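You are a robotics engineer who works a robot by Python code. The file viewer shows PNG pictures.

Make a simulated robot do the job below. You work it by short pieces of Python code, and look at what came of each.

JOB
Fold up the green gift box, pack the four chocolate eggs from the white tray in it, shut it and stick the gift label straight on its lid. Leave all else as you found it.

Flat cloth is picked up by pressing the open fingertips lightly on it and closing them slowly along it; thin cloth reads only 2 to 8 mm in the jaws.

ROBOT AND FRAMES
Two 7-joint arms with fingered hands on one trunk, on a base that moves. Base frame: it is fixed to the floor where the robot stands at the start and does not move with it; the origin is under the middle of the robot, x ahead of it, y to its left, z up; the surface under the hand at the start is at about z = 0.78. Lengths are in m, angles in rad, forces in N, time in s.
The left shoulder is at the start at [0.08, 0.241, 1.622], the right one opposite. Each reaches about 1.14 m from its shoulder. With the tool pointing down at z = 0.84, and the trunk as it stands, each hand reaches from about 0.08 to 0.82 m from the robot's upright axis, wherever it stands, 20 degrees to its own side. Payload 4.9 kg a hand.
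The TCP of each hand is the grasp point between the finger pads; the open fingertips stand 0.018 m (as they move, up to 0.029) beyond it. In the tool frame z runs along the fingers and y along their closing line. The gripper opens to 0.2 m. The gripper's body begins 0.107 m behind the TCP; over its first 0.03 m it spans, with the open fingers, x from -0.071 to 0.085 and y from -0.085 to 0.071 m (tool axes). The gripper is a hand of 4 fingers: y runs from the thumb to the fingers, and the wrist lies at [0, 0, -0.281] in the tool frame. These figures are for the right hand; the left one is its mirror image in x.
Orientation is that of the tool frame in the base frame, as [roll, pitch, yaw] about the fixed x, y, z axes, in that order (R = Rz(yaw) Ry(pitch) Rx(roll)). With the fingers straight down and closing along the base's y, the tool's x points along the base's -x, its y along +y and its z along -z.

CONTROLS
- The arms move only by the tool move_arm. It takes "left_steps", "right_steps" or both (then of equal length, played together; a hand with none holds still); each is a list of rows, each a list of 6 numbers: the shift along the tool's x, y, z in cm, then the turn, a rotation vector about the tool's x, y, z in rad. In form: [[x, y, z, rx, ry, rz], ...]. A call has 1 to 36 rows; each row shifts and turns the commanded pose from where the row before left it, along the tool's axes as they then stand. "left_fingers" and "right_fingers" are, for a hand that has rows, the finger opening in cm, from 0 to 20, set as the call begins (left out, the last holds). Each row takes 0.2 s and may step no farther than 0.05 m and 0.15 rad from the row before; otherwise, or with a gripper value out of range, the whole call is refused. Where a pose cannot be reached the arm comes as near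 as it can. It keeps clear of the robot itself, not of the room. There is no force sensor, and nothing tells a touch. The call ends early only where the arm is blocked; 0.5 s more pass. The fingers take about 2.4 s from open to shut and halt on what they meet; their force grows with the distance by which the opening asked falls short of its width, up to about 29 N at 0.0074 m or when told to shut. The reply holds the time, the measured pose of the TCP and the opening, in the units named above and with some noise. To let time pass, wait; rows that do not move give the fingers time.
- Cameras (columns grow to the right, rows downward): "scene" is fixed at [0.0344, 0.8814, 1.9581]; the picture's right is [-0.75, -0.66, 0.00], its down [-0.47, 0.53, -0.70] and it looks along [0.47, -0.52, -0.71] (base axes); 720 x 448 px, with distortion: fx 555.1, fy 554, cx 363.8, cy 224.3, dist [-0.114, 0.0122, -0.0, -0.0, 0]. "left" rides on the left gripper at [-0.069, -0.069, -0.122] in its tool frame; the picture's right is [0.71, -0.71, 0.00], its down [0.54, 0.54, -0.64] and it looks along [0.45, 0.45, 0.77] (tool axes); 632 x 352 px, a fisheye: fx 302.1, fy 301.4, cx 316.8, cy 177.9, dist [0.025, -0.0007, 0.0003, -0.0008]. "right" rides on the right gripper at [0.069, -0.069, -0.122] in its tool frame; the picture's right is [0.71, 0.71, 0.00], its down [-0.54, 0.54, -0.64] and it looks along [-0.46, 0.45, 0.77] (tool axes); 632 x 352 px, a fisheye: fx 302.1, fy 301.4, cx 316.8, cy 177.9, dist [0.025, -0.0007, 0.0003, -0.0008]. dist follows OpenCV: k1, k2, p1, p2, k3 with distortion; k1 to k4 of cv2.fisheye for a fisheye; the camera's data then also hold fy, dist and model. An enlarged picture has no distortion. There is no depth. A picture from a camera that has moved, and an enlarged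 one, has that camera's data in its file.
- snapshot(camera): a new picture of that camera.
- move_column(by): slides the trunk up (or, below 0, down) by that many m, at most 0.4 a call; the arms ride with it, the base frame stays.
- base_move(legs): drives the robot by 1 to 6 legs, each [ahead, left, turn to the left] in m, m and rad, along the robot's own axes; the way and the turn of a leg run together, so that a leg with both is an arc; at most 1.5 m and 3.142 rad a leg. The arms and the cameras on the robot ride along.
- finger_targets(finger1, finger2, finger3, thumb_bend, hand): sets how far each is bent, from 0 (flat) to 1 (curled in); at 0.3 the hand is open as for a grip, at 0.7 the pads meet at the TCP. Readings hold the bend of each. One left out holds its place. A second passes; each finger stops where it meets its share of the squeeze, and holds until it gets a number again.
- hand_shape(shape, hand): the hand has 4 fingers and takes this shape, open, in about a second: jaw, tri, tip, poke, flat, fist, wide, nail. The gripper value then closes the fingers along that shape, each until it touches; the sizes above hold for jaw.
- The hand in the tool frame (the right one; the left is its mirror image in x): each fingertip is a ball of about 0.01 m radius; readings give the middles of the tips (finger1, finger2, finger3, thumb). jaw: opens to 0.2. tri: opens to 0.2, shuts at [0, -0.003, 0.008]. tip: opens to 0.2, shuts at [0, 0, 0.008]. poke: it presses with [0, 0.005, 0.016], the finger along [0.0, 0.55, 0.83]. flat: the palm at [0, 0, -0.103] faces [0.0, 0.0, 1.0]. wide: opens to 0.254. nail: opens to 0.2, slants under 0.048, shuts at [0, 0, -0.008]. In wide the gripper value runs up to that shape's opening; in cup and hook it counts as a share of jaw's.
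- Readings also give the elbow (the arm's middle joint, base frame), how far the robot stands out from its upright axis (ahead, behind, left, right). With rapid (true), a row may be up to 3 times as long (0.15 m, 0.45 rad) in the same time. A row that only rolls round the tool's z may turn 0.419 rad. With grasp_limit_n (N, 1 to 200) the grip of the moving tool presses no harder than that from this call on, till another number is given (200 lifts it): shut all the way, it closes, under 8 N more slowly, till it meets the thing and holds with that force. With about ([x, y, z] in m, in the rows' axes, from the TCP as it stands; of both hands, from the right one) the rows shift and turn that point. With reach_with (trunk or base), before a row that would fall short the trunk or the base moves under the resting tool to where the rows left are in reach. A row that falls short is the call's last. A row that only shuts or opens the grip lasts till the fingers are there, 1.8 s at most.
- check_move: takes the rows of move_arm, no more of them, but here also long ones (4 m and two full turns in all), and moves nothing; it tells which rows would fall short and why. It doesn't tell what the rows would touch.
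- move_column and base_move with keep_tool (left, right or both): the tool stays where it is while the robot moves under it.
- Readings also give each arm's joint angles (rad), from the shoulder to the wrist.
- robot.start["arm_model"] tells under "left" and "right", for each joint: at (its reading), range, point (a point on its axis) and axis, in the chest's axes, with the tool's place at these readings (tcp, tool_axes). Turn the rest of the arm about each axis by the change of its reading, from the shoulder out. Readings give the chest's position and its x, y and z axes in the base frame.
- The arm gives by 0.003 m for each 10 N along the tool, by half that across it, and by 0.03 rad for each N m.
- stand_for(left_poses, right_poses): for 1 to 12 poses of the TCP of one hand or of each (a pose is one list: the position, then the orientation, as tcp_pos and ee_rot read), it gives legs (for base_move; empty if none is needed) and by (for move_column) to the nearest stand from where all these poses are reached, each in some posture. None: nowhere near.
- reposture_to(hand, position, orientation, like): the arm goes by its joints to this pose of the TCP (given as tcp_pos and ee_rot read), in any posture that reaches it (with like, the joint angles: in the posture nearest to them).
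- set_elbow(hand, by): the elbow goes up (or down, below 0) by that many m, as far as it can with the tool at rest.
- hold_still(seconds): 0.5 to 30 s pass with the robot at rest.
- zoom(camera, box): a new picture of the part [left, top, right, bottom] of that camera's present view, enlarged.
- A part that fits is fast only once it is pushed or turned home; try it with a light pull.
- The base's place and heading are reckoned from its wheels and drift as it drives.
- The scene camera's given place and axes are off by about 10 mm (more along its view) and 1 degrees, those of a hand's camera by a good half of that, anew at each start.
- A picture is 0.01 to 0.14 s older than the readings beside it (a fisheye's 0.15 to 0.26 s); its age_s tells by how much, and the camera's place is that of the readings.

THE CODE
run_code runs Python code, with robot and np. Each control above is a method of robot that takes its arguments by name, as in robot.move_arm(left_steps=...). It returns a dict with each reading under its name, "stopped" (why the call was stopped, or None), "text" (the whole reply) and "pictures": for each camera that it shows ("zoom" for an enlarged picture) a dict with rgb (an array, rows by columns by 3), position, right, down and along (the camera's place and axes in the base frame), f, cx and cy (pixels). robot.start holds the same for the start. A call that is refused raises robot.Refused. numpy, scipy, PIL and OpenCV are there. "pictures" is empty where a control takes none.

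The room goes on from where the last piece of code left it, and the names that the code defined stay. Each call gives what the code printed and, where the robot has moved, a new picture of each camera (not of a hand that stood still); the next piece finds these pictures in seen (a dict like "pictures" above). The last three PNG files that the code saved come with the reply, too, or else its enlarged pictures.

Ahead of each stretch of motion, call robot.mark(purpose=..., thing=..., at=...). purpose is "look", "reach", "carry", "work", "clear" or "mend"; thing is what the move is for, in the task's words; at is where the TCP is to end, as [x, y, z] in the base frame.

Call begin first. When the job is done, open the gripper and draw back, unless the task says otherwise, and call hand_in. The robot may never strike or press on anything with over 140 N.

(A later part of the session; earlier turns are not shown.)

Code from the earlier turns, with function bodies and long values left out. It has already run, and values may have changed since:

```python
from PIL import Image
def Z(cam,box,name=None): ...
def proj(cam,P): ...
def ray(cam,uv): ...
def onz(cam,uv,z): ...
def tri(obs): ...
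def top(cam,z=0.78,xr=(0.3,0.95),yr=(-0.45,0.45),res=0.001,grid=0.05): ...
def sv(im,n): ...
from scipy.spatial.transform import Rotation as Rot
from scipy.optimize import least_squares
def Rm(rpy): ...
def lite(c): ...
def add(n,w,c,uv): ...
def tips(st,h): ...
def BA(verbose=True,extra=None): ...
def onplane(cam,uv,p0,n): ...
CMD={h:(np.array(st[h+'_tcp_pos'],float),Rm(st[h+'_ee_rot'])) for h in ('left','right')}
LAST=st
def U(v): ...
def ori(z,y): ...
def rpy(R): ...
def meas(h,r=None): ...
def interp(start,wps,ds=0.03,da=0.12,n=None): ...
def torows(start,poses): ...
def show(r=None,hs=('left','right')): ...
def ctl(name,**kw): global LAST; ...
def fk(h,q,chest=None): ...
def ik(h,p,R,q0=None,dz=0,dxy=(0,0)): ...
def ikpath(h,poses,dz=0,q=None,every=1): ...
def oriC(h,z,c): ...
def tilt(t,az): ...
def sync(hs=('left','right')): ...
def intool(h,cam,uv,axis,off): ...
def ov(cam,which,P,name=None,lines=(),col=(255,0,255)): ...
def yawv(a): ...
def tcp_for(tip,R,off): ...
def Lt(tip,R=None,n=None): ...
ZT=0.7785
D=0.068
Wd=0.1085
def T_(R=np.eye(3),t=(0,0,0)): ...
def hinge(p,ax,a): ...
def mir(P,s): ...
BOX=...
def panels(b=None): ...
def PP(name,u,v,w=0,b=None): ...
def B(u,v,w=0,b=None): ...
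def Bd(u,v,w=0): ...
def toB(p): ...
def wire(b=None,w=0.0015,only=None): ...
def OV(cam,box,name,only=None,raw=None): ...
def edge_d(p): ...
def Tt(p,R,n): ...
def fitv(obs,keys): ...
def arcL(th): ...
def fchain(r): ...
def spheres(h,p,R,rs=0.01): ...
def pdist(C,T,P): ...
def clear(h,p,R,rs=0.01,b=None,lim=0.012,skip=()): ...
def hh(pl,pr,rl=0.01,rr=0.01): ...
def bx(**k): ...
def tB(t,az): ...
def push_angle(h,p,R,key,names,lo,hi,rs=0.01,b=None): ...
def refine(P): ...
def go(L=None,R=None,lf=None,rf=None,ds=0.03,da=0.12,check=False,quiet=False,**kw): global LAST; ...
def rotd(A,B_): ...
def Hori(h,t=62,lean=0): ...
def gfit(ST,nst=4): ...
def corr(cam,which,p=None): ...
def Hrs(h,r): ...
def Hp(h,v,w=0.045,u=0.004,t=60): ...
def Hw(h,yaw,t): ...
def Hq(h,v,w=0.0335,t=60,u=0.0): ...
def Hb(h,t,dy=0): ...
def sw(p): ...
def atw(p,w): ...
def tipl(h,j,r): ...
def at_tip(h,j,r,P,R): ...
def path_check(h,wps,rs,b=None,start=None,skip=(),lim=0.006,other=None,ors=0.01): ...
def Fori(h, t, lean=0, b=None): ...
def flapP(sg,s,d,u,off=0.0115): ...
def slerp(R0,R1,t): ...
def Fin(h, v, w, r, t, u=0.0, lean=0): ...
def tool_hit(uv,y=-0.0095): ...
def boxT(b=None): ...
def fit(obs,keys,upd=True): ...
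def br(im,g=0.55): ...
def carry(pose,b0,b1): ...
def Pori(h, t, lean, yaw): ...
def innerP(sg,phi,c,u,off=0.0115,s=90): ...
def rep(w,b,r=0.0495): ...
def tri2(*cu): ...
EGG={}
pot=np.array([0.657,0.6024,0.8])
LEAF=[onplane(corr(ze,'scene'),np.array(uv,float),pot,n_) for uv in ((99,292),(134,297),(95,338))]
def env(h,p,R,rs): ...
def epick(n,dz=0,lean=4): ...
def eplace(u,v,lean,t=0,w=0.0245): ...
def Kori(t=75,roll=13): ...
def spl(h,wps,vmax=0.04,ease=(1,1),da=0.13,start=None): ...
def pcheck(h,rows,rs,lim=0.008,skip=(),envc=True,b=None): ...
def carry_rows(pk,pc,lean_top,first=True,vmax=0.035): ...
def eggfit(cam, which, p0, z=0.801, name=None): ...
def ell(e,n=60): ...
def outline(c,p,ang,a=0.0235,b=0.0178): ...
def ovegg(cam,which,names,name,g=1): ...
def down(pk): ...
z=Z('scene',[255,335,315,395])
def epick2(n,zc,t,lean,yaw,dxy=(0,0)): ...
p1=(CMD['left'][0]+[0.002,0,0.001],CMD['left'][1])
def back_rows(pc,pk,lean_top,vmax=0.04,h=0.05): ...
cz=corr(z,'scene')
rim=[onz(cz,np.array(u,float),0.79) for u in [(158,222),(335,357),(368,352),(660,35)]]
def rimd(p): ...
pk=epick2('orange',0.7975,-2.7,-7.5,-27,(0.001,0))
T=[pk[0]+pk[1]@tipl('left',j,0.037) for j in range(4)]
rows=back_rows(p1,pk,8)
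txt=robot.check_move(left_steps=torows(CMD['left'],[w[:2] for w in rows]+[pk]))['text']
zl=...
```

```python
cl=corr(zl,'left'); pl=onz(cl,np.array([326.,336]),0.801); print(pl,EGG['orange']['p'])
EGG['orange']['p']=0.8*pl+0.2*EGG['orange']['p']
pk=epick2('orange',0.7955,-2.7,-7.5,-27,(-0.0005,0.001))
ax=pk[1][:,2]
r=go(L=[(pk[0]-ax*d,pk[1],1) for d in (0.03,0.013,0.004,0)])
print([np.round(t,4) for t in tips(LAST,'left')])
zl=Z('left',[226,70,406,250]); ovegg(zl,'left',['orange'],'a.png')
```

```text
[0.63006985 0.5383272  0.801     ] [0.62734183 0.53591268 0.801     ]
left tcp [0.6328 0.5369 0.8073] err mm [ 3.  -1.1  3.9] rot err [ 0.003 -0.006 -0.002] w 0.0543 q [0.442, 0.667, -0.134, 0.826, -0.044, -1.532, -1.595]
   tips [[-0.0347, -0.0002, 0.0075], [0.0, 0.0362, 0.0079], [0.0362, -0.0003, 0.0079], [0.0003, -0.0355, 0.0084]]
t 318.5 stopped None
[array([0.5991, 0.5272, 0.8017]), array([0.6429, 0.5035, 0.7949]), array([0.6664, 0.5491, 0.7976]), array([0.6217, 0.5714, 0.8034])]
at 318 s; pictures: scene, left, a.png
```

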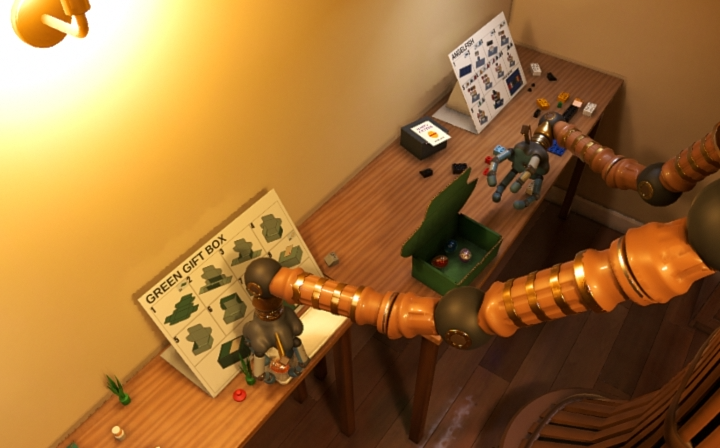

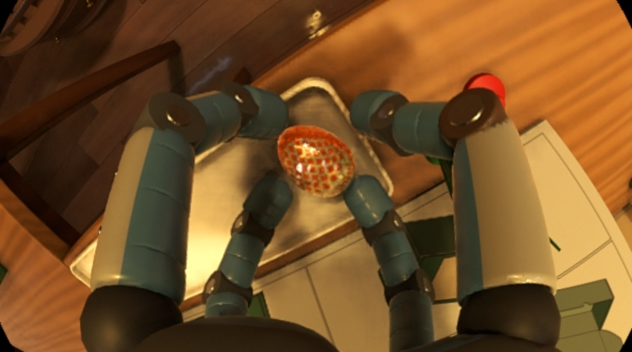

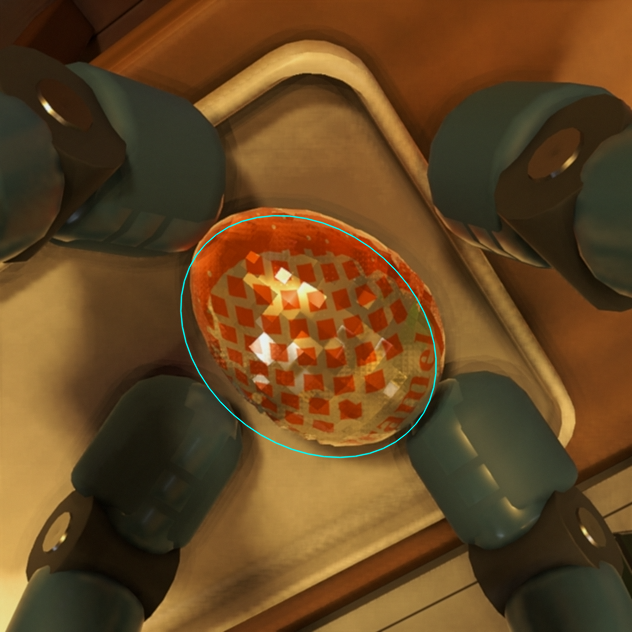

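```python
p2=(CMD['left'][0]+[-0.001,0,-0.0015],CMD['left'][1])
r=go(L=[(p2[0],p2[1],4)],lf=0,grasp_limit_n=9)
print([np.round(t,4) for t in tips(LAST,'left')])
zl=Z('left',[226,70,406,250],'b.png')
pc=eplace(-0.008,0.034,0.5,w=0.018)
robot.mark(purpose='carry',thing='orange chocolate egg',at=pc[0].round(3).tolist())
r=go(L=spl('left',[(pk[0]+[-0.002,-0.012,0.055],pk[1])],vmax=0.022,ease=(1,0)))
zl=Z('left',[226,70,406,250],'a.png')
```

```text
left tcp [0.6324 0.5373 0.8052] err mm [ 3.6 -0.7  3.3] rot err [ 0.006 -0.006 -0.004] w 0.0352 q [0.443, 0.661, -0.134, 0.829, -0.045, -1.529, -1.595]
   tips [[-0.0308, 0.0002, 0.008], [-0.0004, 0.0235, 0.0073], [0.0299, 0.0, 0.0078], [0.0004, -0.0247, 0.0085]]
t 320.6 stopped None
[array([0.6025, 0.5286, 0.7989]), array([0.6384, 0.5157, 0.795 ]), array([0.6601, 0.5473, 0.7959]), array([0.6247, 0.5617, 0.7999])]
left tcp [0.6299 0.5259 0.8621] err mm [ 2.1 -0.1  3.7] rot err [ 0.004 -0.01  -0.003] w 0.0352 q [0.443, 0.623, -0.138, 1.031, -0.047, -1.693, -1.597]
   tips [[-0.0308, 0.0002, 0.008], [-0.0008, 0.0237, 0.0087], [0.0299, 0.0, 0.0078], [-0.0002, -0.0238, 0.0078]]
t 321.7 stopped None
at 322 s; pictures: scene, left, b.png, a.png
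```

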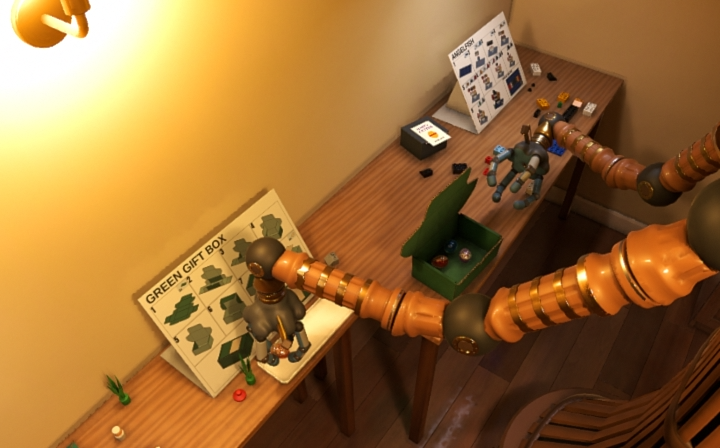

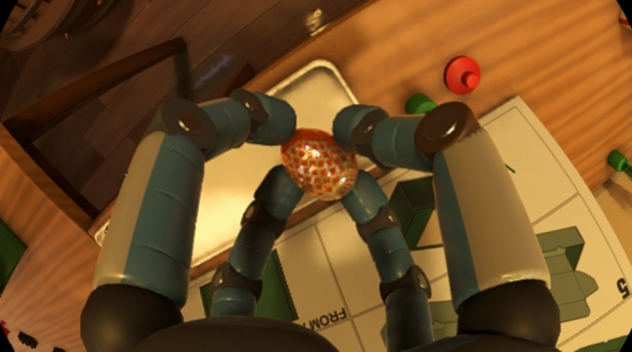

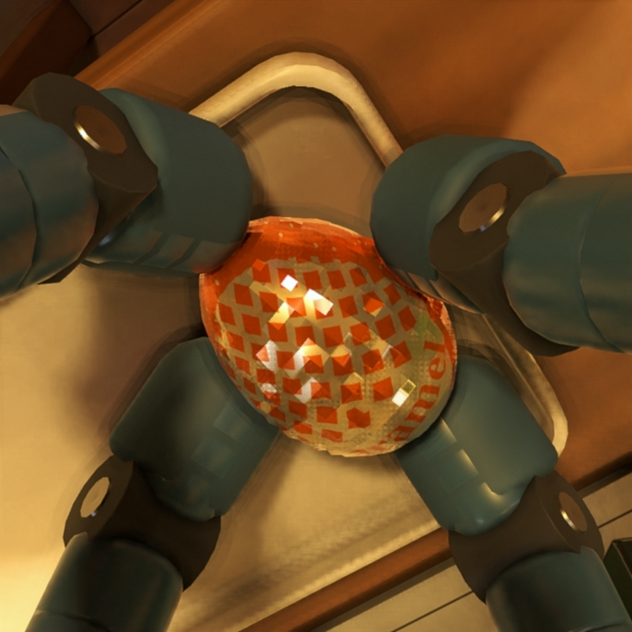

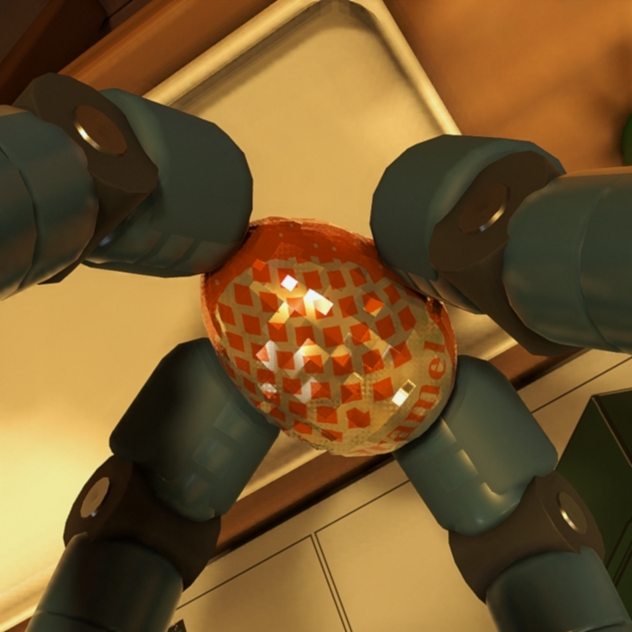

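```python
zb=Z('scene',[395,160,510,305]); zz=dict(zb); zz['rgb']=br(zb['rgb'],0.65)
ov(zz,'scene',[],'a.png',wire(BOX)); Image.fromarray(zz['rgb']).save('b.png')
print(D,Wd)
```

```text
0.068 0.1085
at 322 s; pictures: a.png, b.png
```

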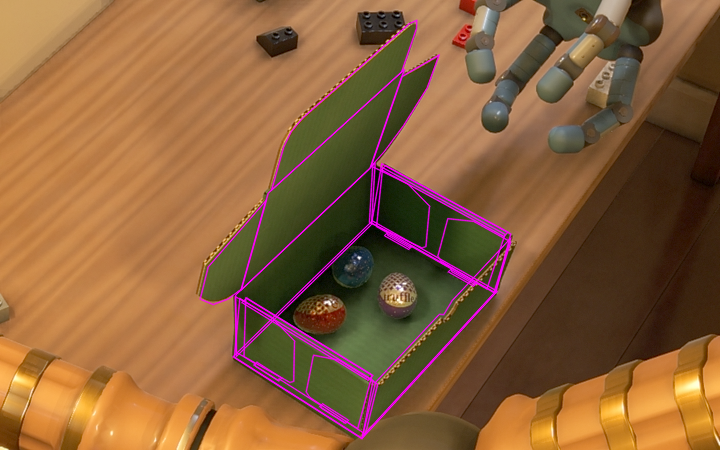

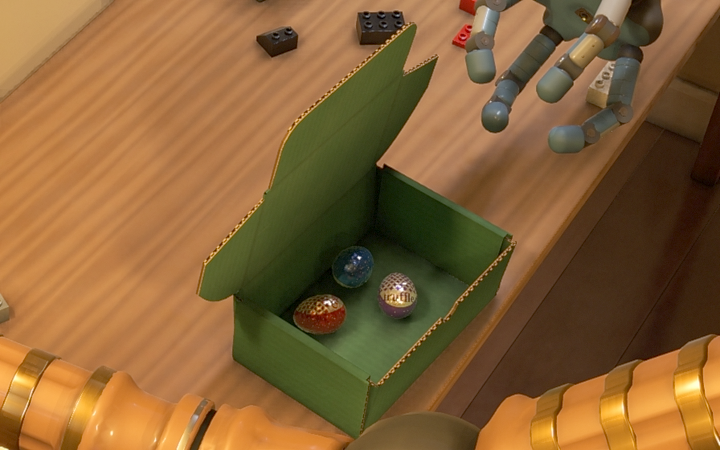

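```python
BOX['x']-=0.0012; BOX['y']+=0.0008
cb=corr(zb,'scene')
EB={n:toB(onz(cb,np.array(uv,float),ZT+0.020)) for n,uv in [('blue',(352,267)),('red',(320,314)),('purple',(398,295))]}; print(EB)
pc=eplace(-0.0055,0.036,0.5,w=0.018)
for n in EB: print(n,[round(1000*np.linalg.norm(toB(pc[0]+[-0.003,0,0]+pc[1]@tipl('left',j,0.035))-EB[n])) for j in range(4)])
rows=carry_rows(pk,pc,8,False); pcheck('left',rows,0.03)
r=go(L=rows)
zl=Z('left',[176,40,456,280]); Image.fromarray(br(zl['rgb'],0.6)).save('a.png')
```

```text
{'blue': array([ 0.04224206, -0.0340036 ,  0.02      ]), 'red': array([0.03186278, 0.03077724, 0.02      ]), 'purple': array([-0.00814755, -0.03279147,  0.02      ])}
blue [88, 52, 98, 121]
red [68, 25, 34, 72]
purple [51, 50, 97, 97]
20 rows
   19 [-0.006, 0.036, 0.026] {'base': (3, 'f1.2'), 'front': (8, 'f4.0'), 'table': (6, 'f1.2')}  
left tcp [0.5077 0.031  0.8039] err mm [ 1.2 -0.9 -0.6] rot err [ 0.007 -0.004 -0.002] w 0.0346 q [-0.131, 0.23, -0.318, 1.508, 0.059, -1.714, -0.316]
   tips [[-0.0299, -0.0006, 0.0079], [0.0, 0.0239, 0.0071], [0.0298, -0.0011, 0.0081], [-0.0006, -0.0246, 0.0082]]
t 326.1 stopped None
at 326 s; pictures: scene, left, a.png
```

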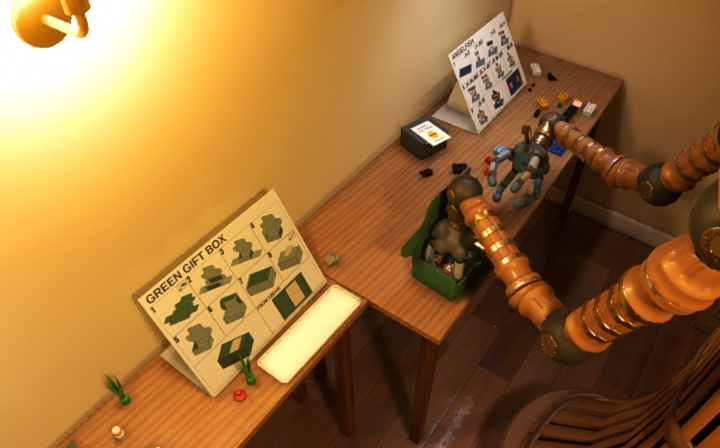

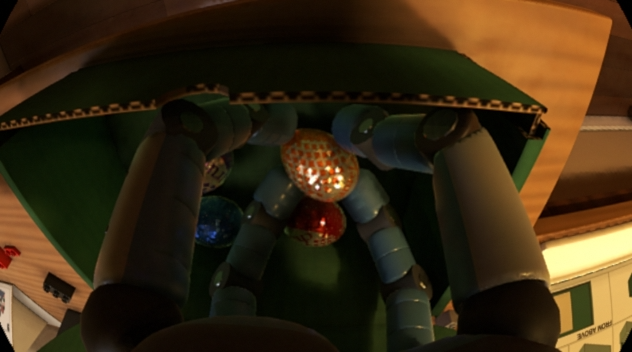

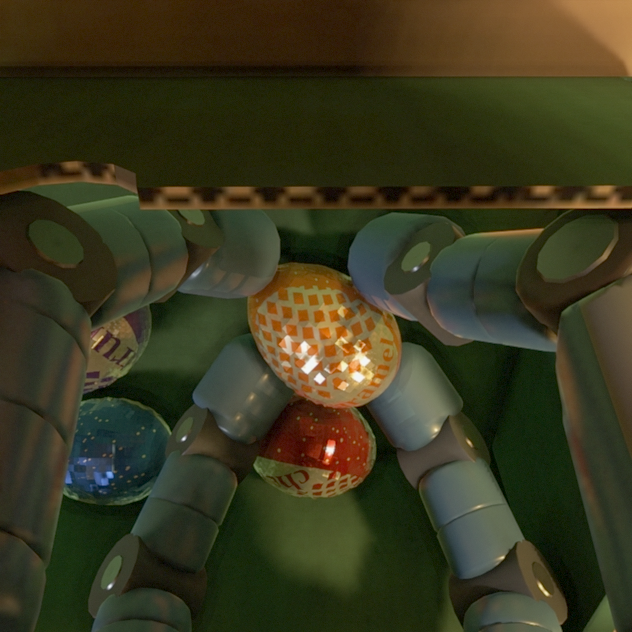

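```python
def Rz(a): return Rot.from_euler('z',a,degrees=True).as_matrix()
def Ltuck(th,b=None,s=0.054,vc=-0.040,r=0.058,lean=15,t=0,pen=0.0):
    b=dict(b or BOX); b['tuck']=th
    R=Pori('left',t,lean,b['yaw']); P=PP('tuck',0.275+s,vc,-0.0115+pen,b)
    return (P-R@(0.5*(tipl('left',0,r)+tipl('left',3,r))),R),b
def Wori(h,t,psi,b=None):
    s=1 if h=='left' else -1
    return Rz(s*psi)@Fori(h,t,0,b)
def Wpose(h,th,t,psi,b=None,s=0.05,uf=0.2215,inw=0):
    b=dict(b or BOX); b['wL']=b['wR']=th; sg=1 if h=='left' else -1
    R=Wori(h,t,psi,b); P=PP('wL' if sg>0 else 'wR',uf,sg*(0.0975+s),0,b)+Bd(0,-sg*inw)
    return (P-R@[0,0,0.006],R),b
print(Wori('left',60,60)[:,2],Wori('right',60,60)[:,2])
def rep(h,pose,dz,dx):
    q,e1,e2,el=ik(h,pose[0],pose[1],None,dz,(dx,0)); return '%s q4 %.2f q5 %.2f q6 %.2f q7 %.2f%s'%(h[0],q[3],q[4],q[5],q[6],' FAIL %.3f %.2f'%(e1,e2) if e1>0.002 or e2>0.02 else '')
fork=(B(0.062,-0.077,0.14),Kori(75,22))
for dz,dx in [(0,0),(0.08,0),(0.15,0),(0.15,0.07),(0.22,0.07)]:
    print('--',dz,dx,rep('right',fork,dz,dx))
    for lean in (10,20,30): print('  tuck lean',lean,[rep('left',Ltuck(th,lean=lean)[0],dz,dx) for th in (0,105)])
    for th,psi in ((0,10),(96,65)): print('  wing',th,[rep(h,Wpose(h,th,55,psi)[0],dz,dx) for h in ('left','right')])
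```

```text
[ 0.75890385 -0.41721092 -0.5       ] [ 0.74076718  0.44862455 -0.5       ]
-- 0 0 r q4 0.92 q5 1.29 q6 -1.79 q7 0.92
  tuck lean 10 ['l q4 1.59 q5 0.23 q6 -1.99 q7 -0.10', 'l q4 1.69 q5 0.04 q6 -1.95 q7 -0.18']
  tuck lean 20 ['l q4 1.73 q5 -0.03 q6 -1.91 q7 -0.21', 'l q4 1.82 q5 -0.09 q6 -1.84 q7 -0.18']
  tuck lean 30 ['l q4 1.85 q5 -0.16 q6 -1.80 q7 -0.21', 'l q4 1.91 q5 -0.23 q6 -1.71 q7 -0.18']
  wing 0 ['l q4 1.52 q5 0.93 q6 -1.75 q7 0.88', 'r q4 1.46 q5 1.00 q6 -1.72 q7 0.88']
  wing 96 ['l q4 2.05 q5 0.35 q6 -0.95 q7 1.60', 'r q4 2.04 q5 0.40 q6 -0.95 q7 1.66']
-- 0.08 0 r q4 0.39 q5 1.23 q6 -1.68 q7 0.58
  tuck lean 10 ['l q4 1.50 q5 0.07 q6 -1.85 q7 -0.22', 'l q4 1.58 q5 0.03 q6 -1.77 q7 -0.18']
  tuck lean 20 ['l q4 1.64 q5 -0.05 q6 -1.75 q7 -0.20', 'l q4 1.70 q5 -0.11 q6 -1.66 q7 -0.17']
  tuck lean 30 ['l q4 1.75 q5 -0.18 q6 -1.62 q7 -0.19', 'l q4 1.79 q5 -0.25 q6 -1.52 q7 -0.15']
  wing 0 ['l q4 1.32 q5 0.91 q6 -1.63 q7 0.72', 'r q4 1.26 q5 0.99 q6 -1.61 q7 0.72']
  wing 96 ['l q4 1.86 q5 0.47 q6 -0.82 q7 1.40', 'r q4 1.85 q5 0.50 q6 -0.81 q7 1.49']
-- 0.15 0 r q4 0.19 q5 1.21 q6 -1.52 q7 0.43 FAIL 0.015 0.11
  tuck lean 10 ['l q4 1.39 q5 0.06 q6 -1.70 q7 -0.22', 'l q4 1.45 q5 0.02 q6 -1.62 q7 -0.18']
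  tuck lean 20 ['l q4 1.54 q5 -0.06 q6 -1.60 q7 -0.19', 'l q4 1.57 q5 -0.12 q6 -1.50 q7 -0.15']
  tuck lean 30 ['l q4 1.64 q5 -0.20 q6 -1.47 q7 -0.16', 'l q4 1.66 q5 -0.27 q6 -1.36 q7 -0.11']
  wing 0 ['l q4 1.09 q5 0.89 q6 -1.53 q7 0.56', 'r q4 1.02 q5 1.00 q6 -1.50 q7 0.56']
  wing 96 ['l q4 1.67 q5 0.59 q6 -0.67 q7 1.30', 'r q4 1.66 q5 0.62 q6 -0.67 q7 1.36']
-- 0.15 0.07 r q4 0.32 q5 1.22 q6 -1.64 q7 0.43
  tuck lean 10 ['l q4 1.60 q5 0.02 q6 -1.77 q7 -0.18', 'l q4 1.63 q5 -0.03 q6 -1.67 q7 -0.15']
  tuck lean 20 ['l q4 1.72 q5 -0.12 q6 -1.66 q7 -0.17', 'l q4 1.74 q5 -0.18 q6 -1.55 q7 -0.13']
  tuck lean 30 ['l q4 1.81 q5 -0.26 q6 -1.52 q7 -0.15', 'l q4 1.80 q5 -0.34 q6 -1.40 q7 -0.09']
  wing 0 ['l q4 1.32 q5 0.94 q6 -1.56 q7 0.61', 'r q4 1.27 q5 0.96 q6 -1.57 q7 0.59']
  wing 96 ['l q4 1.77 q5 0.68 q6 -0.77 q7 1.01', 'r q4 1.77 q5 0.70 q6 -0.75 q7 1.10']
-- 0.22 0.07 r q4 0.19 q5 1.17 q6 -1.48 q7 0.33 FAIL 0.018 0.12
  tuck lean 10 ['l q4 1.47 q5 0.01 q6 -1.62 q7 -0.18', 'l q4 1.48 q5 -0.04 q6 -1.51 q7 -0.14']
  tuck lean 20 ['l q4 1.59 q5 -0.13 q6 -1.50 q7 -0.15', 'l q4 1.58 q5 -0.19 q6 -1.38 q7 -0.10']
  tuck lean 30 ['l q4 1.67 q5 -0.28 q6 -1.36 q7 -0.11', 'l q4 1.64 q5 -0.35 q6 -1.24 q7 -0.03']
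  wing 0 ['l q4 1.06 q5 0.93 q6 -1.46 q7 0.44', 'r q4 1.00 q5 0.98 q6 -1.45 q7 0.43']
  wing 96 ['l q4 1.55 q5 0.85 q6 -0.63 q7 0.89', 'r q4 1.55 q5 0.86 q6 -0.62 q7 0.96']
at 326 s; pictures: none, as the robot has not moved
```

```python
sr=robot.snapshot(camera='right')['pictures']['right']; zz=dict(sr); zz['rgb']=br(sr['rgb'],0.65)
ov(zz,'right',[],'a.png',wire(BOX,0,['lid','tuck','wR','back','sR']))
zr=Z('right',[200,40,480,320]); zz=dict(zr); zz['rgb']=br(zr['rgb'],0.65); ov(zz,'right',[],'b.png',wire(BOX,0,['lid','tuck','wR','back','sR']))
```

```text
at 326 s; pictures: a.png, b.png
```

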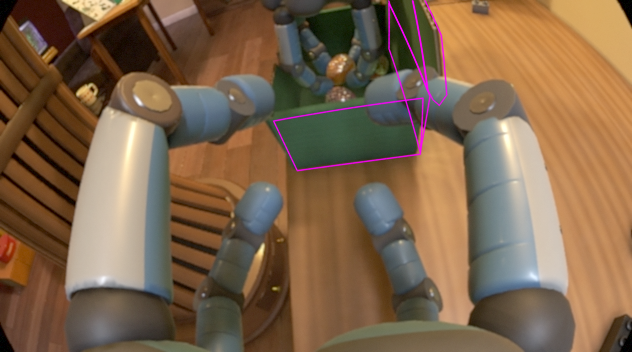

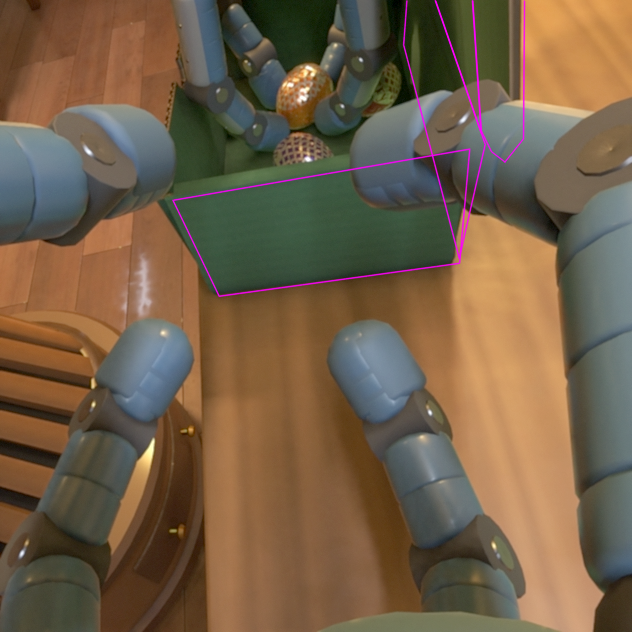

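```python
def lidloc(p,b=None):
    T=panels(b)['lid'][0]; return np.linalg.solve(T,np.r_[p,1])[:3]
def Fork(roll,h=0.0675,v=-0.077,r=0.045,t=75,b=None,off=0):
    R=Kori(t,roll); P=PP('lid',0.145+h,v,off,b)
    return (P-R@[0,0,0.008]+Bd(0,0.008),R)
for roll in (13,18,22,26):
    f=Fork(roll)
    print(roll,np.round(toB(f[0]),4),[np.round((lidloc(f[0]+f[1]@tipl('right',j,0.045))-[0.145,0,0])*1000).tolist() for j in range(4)])
    for th in (0,90,100,108,115): print('    ',th,clear('right',f[0],f[1],0.045,dict(BOX,tuck=th),0.008))
```

```text
13 [ 0.0664 -0.0767  0.1471] [[85.0, -60.0, -41.0], [27.0, -77.0, -19.0], [50.0, -77.0, 41.0], [107.0, -60.0, 19.0]]
     0 {'lid': (6, 'f4.1'), 'tuck': (7, 'f4.1')}
     90 {'lid': (6, 'f4.1'), 'tuck': (-11, 'f4.1')}
     100 {'lid': (6, 'f4.1'), 'tuck': (-14, 'f4.1')}
     108 {'lid': (6, 'f4.1'), 'tuck': (-12, 'f4.1')}
     115 {'lid': (6, 'f4.1'), 'tuck': (-13, 'f4.1')}
18 [ 0.0665 -0.0767  0.1471] [[81.0, -60.0, -42.0], [26.0, -77.0, -15.0], [53.0, -77.0, 42.0], [109.0, -60.0, 16.0]]
     0 {'lid': (1, 'f4.1'), 'tuck': (2, 'f4.1'), 'wR': (5, 'f4.1')}
     90 {'lid': (1, 'f4.1'), 'tuck': (-12, 'f4.1'), 'wR': (5, 'f4.1')}
     100 {'lid': (1, 'f4.1'), 'tuck': (-14, 'f4.1'), 'wR': (5, 'f4.1')}
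     108 {'lid': (1, 'f4.1'), 'tuck': (-12, 'f4.1'), 'wR': (5, 'f4.1')}
     115 {'lid': (1, 'f4.1'), 'tuck': (-13, 'f4.1'), 'wR': (5, 'f4.1')}
22 [ 0.0667 -0.0767  0.147 ] [[79.0, -60.0, -43.0], [25.0, -77.0, -13.0], [56.0, -77.0, 43.0], [110.0, -60.0, 13.0]]
     0 {'lid': (-3, 'f4.1'), 'tuck': (-2, 'f4.1'), 'wR': (2, 'f4.1')}
     90 {'lid': (-3, 'f4.1'), 'tuck': (-13, 'f4.1'), 'wR': (2, 'f4.1')}
     100 {'lid': (-3, 'f4.1'), 'tuck': (-14, 'f4.1'), 'wR': (2, 'f4.1')}
     108 {'lid': (-3, 'f4.1'), 'tuck': (-12, 'f4.1'), 'wR': (2, 'f4.1')}
     115 {'lid': (-3, 'f4.1'), 'tuck': (-12, 'f4.1'), 'wR': (2, 'f4.1')}
26 [ 0.0668 -0.0767  0.147 ] [[76.0, -60.0, -43.0], [24.0, -77.0, -10.0], [59.0, -77.0, 44.0], [111.0, -60.0, 10.0]]
     0 {'lid': (-7, 'f4.1'), 'tuck': (-7, 'f4.1'), 'wR': (0, 'f2.1')}
     90 {'lid': (-7, 'f4.1'), 'tuck': (-14, 'f4.1'), 'wR': (0, 'f2.1')}
     100 {'lid': (-7, 'f4.1'), 'tuck': (-14, 'f4.1'), 'wR': (0, 'f2.1')}
     108 {'lid': (-7, 'f4.1'), 'tuck': (-13, 'f4.1'), 'wR': (0, 'f2.1')}
     115 {'lid': (-7, 'f4.1'), 'tuck': (-12, 'f4.1'), 'wR': (0, 'f2.1')}
at 326 s; pictures: none, as the robot has not moved
```

```python
def fdist(h,p,R,r,names,b=None):
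    C,rr,N=spheres(h,np.array(p),R,r); N=np.array(N); pn=panels(b); out={}
    dd=np.min([pdist(C,*pn[n])-rr for n in names],0)
    for j in range(4):
        m=np.char.startswith(N,'f%d'%(j+1)); k=np.where(m)[0][dd[m].argmin()]; out[j]=(dd[k],N[k],C[k])
    return out
def solve_fork(h,v,r,t,b=None,gap=0.0):
    def f(x):
        q=Fork(x[0],h,v,r,t,b,x[1]); d=fdist('right',q[0],q[1],r,['lid','wR','back'],b); return [(d[3][0]-gap)*1000,(d[1][0]-gap)*1000]
    s=least_squares(f,[15,0],x_scale=[1,0.001],diff_step=None); return s.x
for t in (75,85,90):
  for r in (0.04,0.048,0.055):
    for v in (-0.082,-0.09):
        h=0.098-r*0.92
        x=solve_fork(h,v,r,t); f=Fork(x[0],h,v,r,t,None,x[1]); d=fdist('right',f[0],f[1],r,['lid','wR','back'])
        tk=[round(1000*min(y[0] for y in fdist('right',f[0],f[1],r,['tuck'],dict(BOX,tuck=th)).values())) for th in (90,100,110)]
        print(t,r,v,'roll %.1f off %.4f'%tuple(x),'thumb',d[3][1],np.round((lidloc(d[3][2])-[.145,0,0])*1000),'f2',d[1][1],np.round((lidloc(d[1][2])-[.145,0,0])*1000),'tuck',tk,clear('right',f[0],f[1],r,None,0.008,('lid','wR','tuck','back')),rep('right',f,0,0))
```

```text
75 0.04 -0.082 roll 18.8 off 0.0007 thumb f4.1 [111. -84.  14.] f2 f2.2 [ 24. -81. -12.] tuck [-3, -5, -8] {} r q4 0.92 q5 1.29 q6 -1.78 q7 0.86
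75 0.04 -0.09 roll 18.8 off 0.0007 thumb f4.1 [111. -92.  14.] f2 f2.2 [ 24. -89. -12.] tuck [1, -1, -3] {} r q4 0.91 q5 1.28 q6 -1.80 q7 0.86
75 0.048 -0.082 roll 21.5 off 0.0013 thumb f4.1 [117. -94.  14.] f2 f2.2 [  9. -83. -12.] tuck [-2, -4, -7] {'eBR': (6, 'f2.1')} r q4 0.86 q5 1.28 q6 -1.79 q7 0.88
75 0.048 -0.09 roll 21.5 off 0.0013 thumb f4.1 [ 117. -102.   14.] f2 f2.2 [  9. -91. -13.] tuck [1, -1, -3] {'eBR': (7, 'f2.1')} r q4 0.86 q5 1.28 q6 -1.80 q7 0.87
75 0.055 -0.082 roll 23.3 off 0.0024 thumb f4.1 [ 122. -104.   14.] f2 f2.2 [ -5. -84. -12.] tuck [-1, -3, -7] {'eBR': (3, 'f2.1')} r q4 0.82 q5 1.28 q6 -1.78 q7 0.88
75 0.055 -0.09 roll 23.5 off 0.0022 thumb f4.1 [ 116. -101.   15.] f2 f2.2 [ -5. -92. -12.] tuck [1, -1, -3] {'eBR': (3, 'f2.2')} r q4 0.81 q5 1.27 q6 -1.80 q7 0.87
85 0.04 -0.082 roll 19.3 off 0.0001 thumb f4.1 [109. -91.  14.] f2 f2.2 [ 23. -76. -12.] tuck [3, 1, -2] {} r q4 0.77 q5 1.40 q6 -1.78 q7 0.77
85 0.04 -0.09 roll 19.3 off 0.0001 thumb f4.1 [109. -99.  14.] f2 f2.2 [ 23. -84. -12.] tuck [8, 5, 2] {} r q4 0.76 q5 1.39 q6 -1.79 q7 0.77
85 0.048 -0.082 roll 22.0 off 0.0004 thumb f4.1 [109. -90.  14.] f2 f2.2 [  8. -77. -12.] tuck [4, 2, -1] {'eBR': (4, 'f2.1')} r q4 0.72 q5 1.39 q6 -1.78 q7 0.78
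85 0.048 -0.09 roll 22.0 off 0.0004 thumb f4.1 [109. -98.  14.] f2 f2.2 [  8. -85. -12.] tuck [8, 5, 2] {'eBR': (3, 'f2.1')} r q4 0.71 q5 1.38 q6 -1.79 q7 0.78
85 0.055 -0.082 roll 24.3 off 0.0012 thumb f4.1 [109. -90.  15.] f2 f2.2 [ -6. -77. -11.] tuck [5, 2, 0] {'eBR': (3, 'f2.1')} r q4 0.67 q5 1.38 q6 -1.78 q7 0.79
85 0.055 -0.09 roll 24.3 off 0.0012 thumb f4.1 [109. -98.  15.] f2 f2.2 [ -6. -85. -11.] tuck [7, 5, 1] {'eBR': (1, 'f2.1')} r q4 0.66 q5 1.37 q6 -1.79 q7 0.79
90 0.04 -0.082 roll 19.3 off -0.0000 thumb f4.2 [ 99. -74.  13.] f2 f2.2 [ 23. -74. -13.] tuck [7, 5, 2] {} r q4 0.68 q5 1.45 q6 -1.79 q7 0.71
90 0.04 -0.09 roll 19.3 off -0.0000 thumb f4.2 [ 99. -82.  12.] f2 f2.2 [ 23. -82. -12.] tuck [10, 7, 4] {} r q4 0.67 q5 1.44 q6 -1.80 q7 0.71
90 0.048 -0.082 roll 22.3 off -0.0000 thumb f4.1 [107. -94.  15.] f2 f2.1 [  0. -94. -15.] tuck [8, 5, 2] {'eBR': (2, 'f2.1')} r q4 0.63 q5 1.44 q6 -1.79 q7 0.73
90 0.048 -0.09 roll 22.3 off 0.0000 thumb f4.1 [ 107. -102.   15.] f2 f2.1 [   0. -102.  -14.] tuck [10, 7, 4] {'eBR': (2, 'f2.1')} r q4 0.61 q5 1.43 q6 -1.80 q7 0.72
90 0.055 -0.082 roll 24.7 off 0.0008 thumb f4.1 [107. -94.  15.] f2 f2.2 [ -6. -74. -11.] tuck [8, 5, 2] {'eBR': (2, 'f2.1')} r q4 0.58 q5 1.43 q6 -1.78 q7 0.74
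90 0.055 -0.09 roll 24.7 off 0.0008 thumb f4.1 [ 107. -102.   15.] f2 f2.2 [ -6. -82. -11.] tuck [10, 7, 4] {'eBR': (1, 'f2.1')} r q4 0.56 q5 1.42 q6 -1.79 q7 0.73
at 326 s; pictures: none, as the robot has not moved
```

```python
def Fork(roll,h=0.0675,v=-0.077,r=0.045,t=75,b=None,off=0,psi=6):
    R=Rz(-psi)@Kori(t,roll); P=PP('lid',0.145+h,v,off,b)
    return (P-R@[0,0,0.008]+Bd(0,0.008),R)
rF=0.044; hF=0.0565; vF=-0.085
bF=dict(BOX,lid=9)
for b_,g in ((BOX,0.003),(BOX,0),(bF,0),(bF,-0.003)):
    x=solve_fork(hF,vF,rF,85,b_,g); f=Fork(x[0],hF,vF,rF,85,b_,x[1]); d=fdist('right',f[0],f[1],rF,['lid','wR','back'],b_)
    tk=[round(1000*min(y[0] for y in fdist('right',f[0],f[1],rF,['tuck'],dict(b_,tuck=th)).values())) for th in (90,100,110)]
    print(g,np.round(toB(f[0]),4),'roll %.1f off %.4f'%tuple(x),'thumb',d[3][1],np.round((lidloc(d[3][2],b_)-[.145,0,0])*1000),'f2',d[1][1],np.round((lidloc(d[1][2],b_)-[.145,0,0])*1000),'tuck',tk,clear('right',f[0],f[1],rF,b_,0.012),rep('right',f,0,0))
x=solve_fork(hF,vF,rF,85,BOX,0.0); fk_=Fork(x[0],hF,vF,rF,85,BOX,x[1])
for th in (-25,-15,0,15,30,45,60,75,90,100,108):
    lean=25-7*np.clip(th/105,0,1)
    q,b_=Ltuck(th,vc=-0.041,lean=lean)
    b2=dict(b_,tuck=max(th,0))
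    print(th,np.round(toB(q[0]),3),clear('left',q[0],q[1],0.058,b2,0.015),hh(q,fk_,0.058,rF),rep('left',q,0,0))
```

```text
0.003 [ 0.0669 -0.0849  0.1349] roll 16.0 off -0.0002 thumb f4.2 [ 97. -72.  15.] f2 f2.1 [  10. -102.  -18.] tuck [6, 2, -2] {'back': (6, 'f2.1'), 'lid': (3, 'f4.2'), 'eBR': (9, 'f2.1'), 'wR': (3, 'f2.1'), 'sR': (12, 'f2.1')} r q4 0.91 q5 1.44 q6 -1.70 q7 0.77
0 [ 0.0672 -0.085   0.1349] roll 19.9 off -0.0004 thumb f4.2 [ 98. -72.  13.] f2 f2.1 [   9. -102.  -14.] tuck [5, 2, -1] {'back': (3, 'f2.1'), 'lid': (0, 'f4.2'), 'eBR': (6, 'f2.1'), 'wR': (0, 'f2.1'), 'sR': (9, 'f2.1'), 'aR': (11, 'f2.1'), 'bR': (11, 'f2.1')} r q4 0.90 q5 1.44 q6 -1.70 q7 0.84
0 [ 0.0707 -0.085   0.1352] roll 23.4 off -0.0005 thumb f4.2 [ 98. -72.  12.] f2 f2.1 [   9. -102.  -15.] tuck [5, 2, -1] {'back': (2, 'f2.1'), 'lid': (0, 'f4.2'), 'eBR': (6, 'f2.1'), 'wR': (0, 'f2.1'), 'sR': (9, 'f2.1'), 'aR': (11, 'f2.1'), 'bR': (11, 'f2.1')} r q4 0.87 q5 1.43 q6 -1.71 q7 0.89
-0.003 [ 0.0709 -0.085   0.1352] roll 27.2 off -0.0007 thumb f4.2 [ 99. -73.   9.] f2 f2.1 [   8. -101.  -12.] tuck [4, 2, 0] {'back': (-1, 'f2.1'), 'lid': (-3, 'f4.2'), 'tuck': (9, 'f4.1'), 'eBR': (3, 'f2.1'), 'wR': (-3, 'f2.1'), 'sR': (5, 'f2.1'), 'aR': (8, 'f2.1'), 'bR': (8, 'f2.1')} r q4 0.86 q5 1.43 q6 -1.71 q7 0.95
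-25 [ 0.119 -0.041  0.28 ] {'tuck': (3, 'f4.1')} (58, 'f1.2', 'f4.1') l q4 1.72 q5 -0.08 q6 -1.82 q7 -0.22
-15 [ 0.11  -0.041  0.284] {'tuck': (-3, 'f4.1')} (58, 'f1.2', 'f4.1') l q4 1.75 q5 -0.08 q6 -1.83 q7 -0.22
0 [ 0.096 -0.041  0.287] {'tuck': (-13, 'f4.1')} (55, 'f1.2', 'f4.1') l q4 1.79 q5 -0.09 q6 -1.86 q7 -0.21
15 [ 0.082 -0.041  0.285] {'tuck': (-7, 'f4.1')} (52, 'f1.2', 'f4.1') l q4 1.82 q5 -0.09 q6 -1.89 q7 -0.21
30 [ 0.069 -0.041  0.28 ] {'tuck': (-2, 'f4.1')} (47, 'f1.2', 'f4.1') l q4 1.84 q5 -0.08 q6 -1.90 q7 -0.20
45 [ 0.057 -0.041  0.272] {'tuck': (-1, 'f1.2')} (42, 'f1.2', 'f4.1') l q4 1.85 q5 -0.08 q6 -1.91 q7 -0.19
60 [ 0.048 -0.041  0.261] {'tuck': (-1, 'f4.2')} (37, 'f1.2', 'f4.1') l q4 1.85 q5 -0.08 q6 -1.91 q7 -0.19
75 [ 0.041 -0.041  0.247] {'tuck': (-1, 'f4.2')} (32, 'f1.2', 'f4.1') l q4 1.84 q5 -0.07 q6 -1.90 q7 -0.18
90 [ 0.039 -0.041  0.232] {'tuck': (-1, 'f4.2')} (26, 'f1.2', 'f4.1') l q4 1.82 q5 -0.07 q6 -1.89 q7 -0.18
100 [ 0.039 -0.041  0.222] {'tuck': (-1, 'f1.2')} (22, 'f1.2', 'f4.1') l q4 1.81 q5 -0.06 q6 -1.87 q7 -0.18
108 [ 0.041 -0.041  0.215] {'lid': (15, 'f3.2'), 'tuck': (-1, 'f1.2')} (19, 'f1.2', 'f4.1') l q4 1.79 q5 -0.06 q6 -1.86 q7 -0.18
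at 326 s; pictures: none, as the robot has not moved
```

```python
p1=(CMD['left'][0]+[-0.001,0,0.001],CMD['left'][1]); uvw=toB(p1[0])
R8=Pori('left',0,8,BOX['yaw']); R20=Pori('left',0,20,BOX['yaw'])
WL=[(B(uvw[0]-0.006,uvw[1],uvw[2]+0.055),slerp(R8,p1[1],0.5)),(B(-0.022,0.025,0.14),Pori('left',0,12,BOX['yaw'])),(B(-0.03,0.0,0.22),R20)]
rowsL=spl('left',WL,vmax=0.035,start=p1)
fpre=Fork(10,hF,-0.205,rF,85)
rowsR=interp(CMD['right'],[(fpre[0],fpre[1],len(rowsL))]); rowsR=[(p,R,1) for p,R in rowsR]
pcheck('left',rowsL,0.037,envc=False); pcheck('right',rowsR,0.045,envc=False)
txt=robot.check_move(left_steps=torows(CMD['left'],[w[:2] for w in rowsL]),right_steps=torows(CMD['right'],[w[:2] for w in rowsR]))['text']; print(txt)
if 'every row is in reach' in txt:
    robot.mark(purpose='clear',thing='orange chocolate egg',at=WL[-1][0].round(3).tolist())
    r=go(L=[(p1[0],p1[1],3)],lf=5.3,quiet=True); print(LAST['left_grip_width'])
    r=go(L=rowsL,R=rowsR)
    zb=Z('scene',[395,150,520,305]); zz=dict(zb); zz['rgb']=br(zb['rgb'],0.65); ov(zz,'scene',[],'a.png',wire(BOX,0,['lid','tuck','wR','wL','back','sR','sL','front']))
    zr=Z('right',[176,0,456,280]); zz=dict(zr); zz['rgb']=br(zr['rgb'],0.65); ov(zz,'right',[],'b.png',wire(BOX,0,['lid','tuck','wR','back','sR']))
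```

```text
7 rows
   0 [-0.008, 0.036, 0.044] {'front': (7, 'f4.1')}  
7 rows
every row is in reach
left fingertips at the last pose, as now bent (base frame): [[0.464, -0.026, 0.983], [0.499, -0.022, 0.997], [0.502, 0.017, 0.997], [0.466, 0.013, 0.984]]
right fingertips at the last pose, as now bent (base frame): [[0.619, -0.198, 0.939], [0.608, -0.203, 0.877], [0.545, -0.198, 0.888], [0.557, -0.193, 0.951]]
0.054
left tcp [ 0.4811 -0.0049  0.9948] err mm [-1.7 -0.3 -3.7] rot err [ 0.005 -0.005 -0.007] w 0.0533 q [-0.197, 0.147, -0.398, 2.056, -0.157, -1.895, -0.244]
   tips [[-0.0366, 0.0004, 0.0083], [0.0002, 0.0357, 0.008], [0.0373, -0.0001, 0.0076], [0.0002, -0.0358, 0.0068]]
right tcp [ 0.582  -0.2057  0.9139] err mm [-1.7  1.8  0.5] rot err [-0.003  0.005  0.005] w 0.0702 q [0.379, 0.48, 0.042, 0.77, 1.347, -1.868, 0.593]
   tips [[0.0439, 0.0005, 0.0084], [0.0002, 0.0443, 0.0081], [-0.0445, 0.0003, 0.0084], [0.0001, -0.0449, 0.0085]]
t 331.3 stopped None
at 331 s; pictures: scene, right, left, a.png, b.png
```

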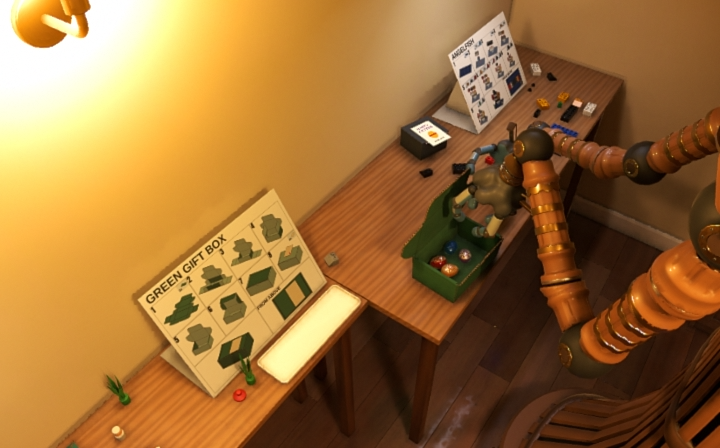

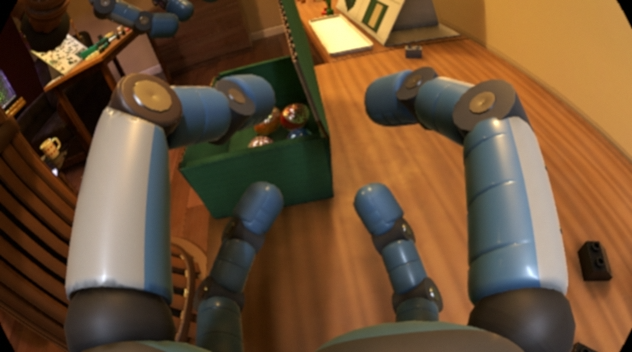

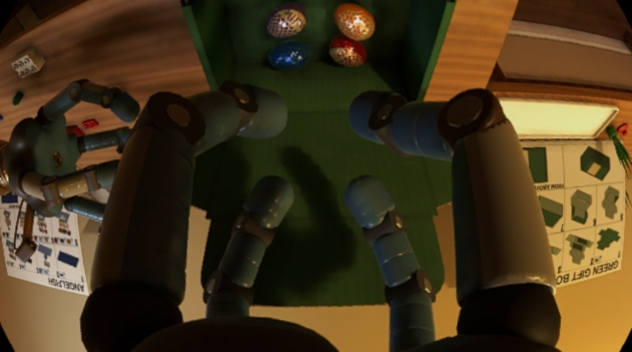

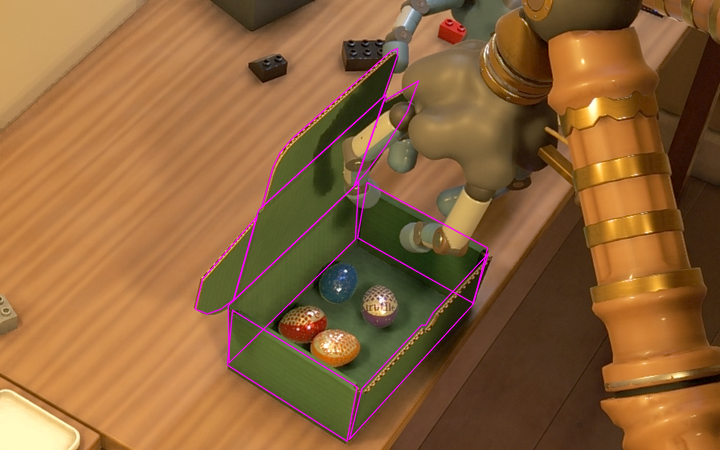

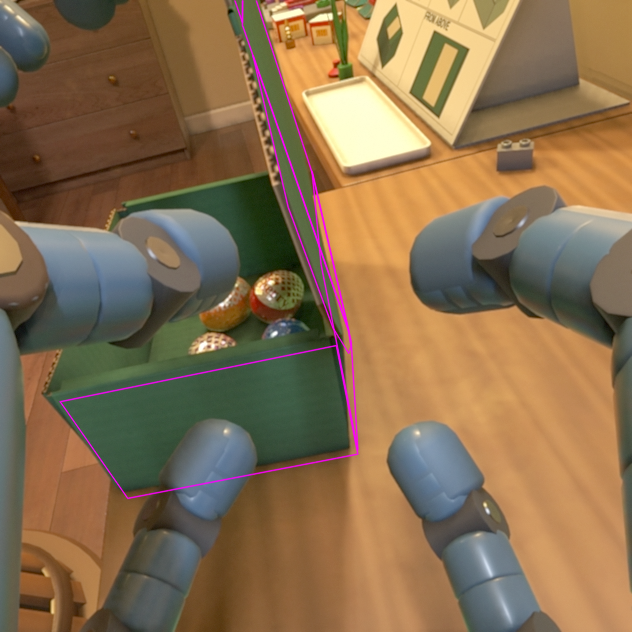

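```python
BOX['x']-=0.0017
f10=Fork(11,hF,-0.10,rF,85); x=solve_fork(hF,vF,0.0445,85,BOX,0.0); fk_=Fork(x[0],hF,vF,0.0445,85,BOX,x[1]); print(x)
qs,_=Ltuck(-27,vc=-0.041,lean=25)
R25=qs[1]
WL=[(B(-0.02,-0.02,0.295),R25),(B(0.04,-0.035,0.322),R25),(B(0.10,-0.041,0.315),R25),qs]
rowsL=spl('left',WL,vmax=0.032)
rowsR=spl('right',[Fork(10,hF,-0.15,rF,85),f10,fk_],vmax=0.0125,da=0.06)
pcheck('left',rowsL,0.058,envc=False,lim=0.012); pcheck('right',rowsR,0.045,envc=False)
n=max(len(rowsL),len(rowsR)); pad=lambda r:[w[:2] for w in r]+[r[-1][:2]]*(n-len(r))
print([hh(a,b_,0.058,0.045)[0] for a,b_ in zip(pad(rowsL),pad(rowsR))])
txt=robot.check_move(left_steps=torows(CMD['left'],pad(rowsL)),right_steps=torows(CMD['right'],pad(rowsR)))['text']; print(txt)
```

```text
[20.09031678 -0.00046417]
9 rows
   5 [0.067, -0.038, 0.321] {'tuck': (11, 'f4.2')}  
   6 [0.098, -0.041, 0.316] {'tuck': (8, 'f4.2')}  
   7 [0.115, -0.041, 0.295] {'tuck': (8, 'f4.1')}  
   8 [0.12, -0.041, 0.279] {'tuck': (3, 'f4.1')}  
13 rows
   2 [0.067, -0.176, 0.135] {'wR': (7, 'f4.2')}  
   3 [0.067, -0.165, 0.135] {'wR': (8, 'f4.2')}  
   4 [0.067, -0.153, 0.135] {'wR': (8, 'f4.2')}  
   5 [0.067, -0.141, 0.135] {'wR': (8, 'f4.2')}  
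   6 [0.067, -0.128, 0.135] {'wR': (8, 'f2.2')}  
   7 [0.067, -0.115, 0.135] {'wR': (7, 'f2.2')}  
   8 [0.067, -0.105, 0.135] {'lid': (7, 'f4.2'), 'wR': (7, 'f2.1')}  
   9 [0.067, -0.097, 0.135] {'lid': (6, 'f4.2'), 'wR': (6, 'f2.1')}  
   10 [0.067, -0.091, 0.135] {'back': (6, 'f2.1'), 'lid': (4, 'f4.2'), 'wR': (4, 'f2.1')}  
   11 [0.067, -0.086, 0.135] {'back': (3, 'f2.1'), 'lid': (1, 'f4.2'), 'eBR': (6, 'f2.1'), 'wR': (1, 'f2.1')}  
   12 [0.067, -0.085, 0.135] {'back': (2, 'f2.1'), 'lid': (0, 'f4.2'), 'eBR': (5, 'f2.1'), 'wR': (0, 'f2.1')}  
[140, 143, 148, 139, 124, 111, 102, 85, 70, 67, 63, 59, 58]
every row is in reach
left fingertips at the last pose, as now bent (base frame): [[0.61, -0.07, 1.039], [0.656, -0.069, 1.06], [0.656, -0.017, 1.061], [0.61, -0.019, 1.039]]
right fingertips at the last pose, as now bent (base frame): [[0.618, -0.078, 0.932], [0.597, -0.082, 0.873], [0.537, -0.077, 0.895], [0.56, -0.073, 0.954]]
at 331 s; pictures: scene
```

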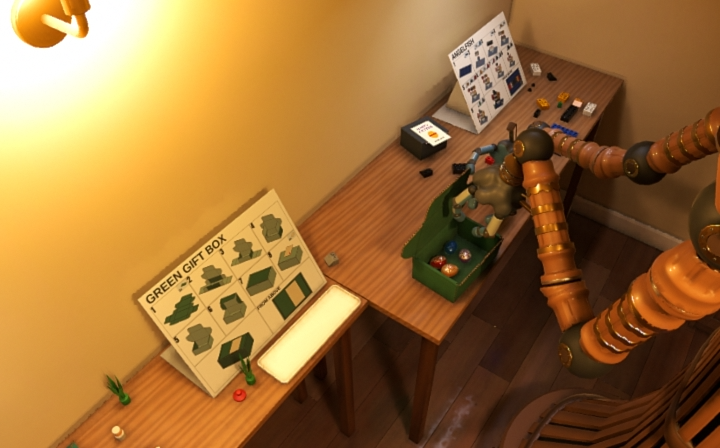

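```python
qs2=(qs[0]+Bd(0.004,0,0.003),qs[1])
WL=[(B(-0.02,-0.02,0.297),R25),(B(0.04,-0.035,0.331),R25),(B(0.104,-0.041,0.324),R25),qs2]
rowsL=spl('left',WL,vmax=0.027)
robot.mark(purpose='reach',thing='tuck flap of the gift box lid',at=qs2[0].round(3).tolist())
r=go(L=rowsL,R=rowsR,lf=9.6,grasp_limit_n=27)
def views(box_only=['lid','tuck','wR','wL','back','sR','sL','front'],rb=[146,0,486,300],lb=[146,0,486,300],sb=[385,130,535,305],b=None,g=0.65):
    out={}
    for cam,bx_,nm in (('scene',sb,'a.png'),('right',rb,'b.png'),('left',lb,'c.png')):
        if bx_ is None: continue
        z_=Z(cam,bx_); zz=dict(z_); zz['rgb']=br(z_['rgb'],g); ov(zz,cam,[],nm,wire(b or BOX,0,box_only) if box_only else []); out[cam]=z_
    return out
V=views()
```

```text
left tcp [ 0.6338 -0.0445  1.0596] err mm [-2.5 -2.1 -0.7] rot err [ 0.009 -0.002 -0.006] w 0.096 q [-0.496, 0.461, -0.009, 1.737, -0.222, -1.803, -0.363]
   tips [[-0.0579, 0.0, 0.0084], [-0.0003, 0.0577, 0.008], [0.0576, -0.0002, 0.0087], [-0.0001, -0.0574, 0.0077]]
right tcp [ 0.5781 -0.084   0.9137] err mm [-2.   3.5  0.3] rot err [-0.005  0.     0.002] w 0.0702 q [0.183, 0.36, 0.04, 0.955, 1.428, -1.709, 0.86]
   tips [[0.0439, 0.0005, 0.0084], [0.0002, 0.0443, 0.0081], [-0.0445, 0.0003, 0.0084], [0.0001, -0.0449, 0.0085]]
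t 334.6 stopped None
at 335 s; pictures: scene, right, left, a.png, b.png, c.png
```

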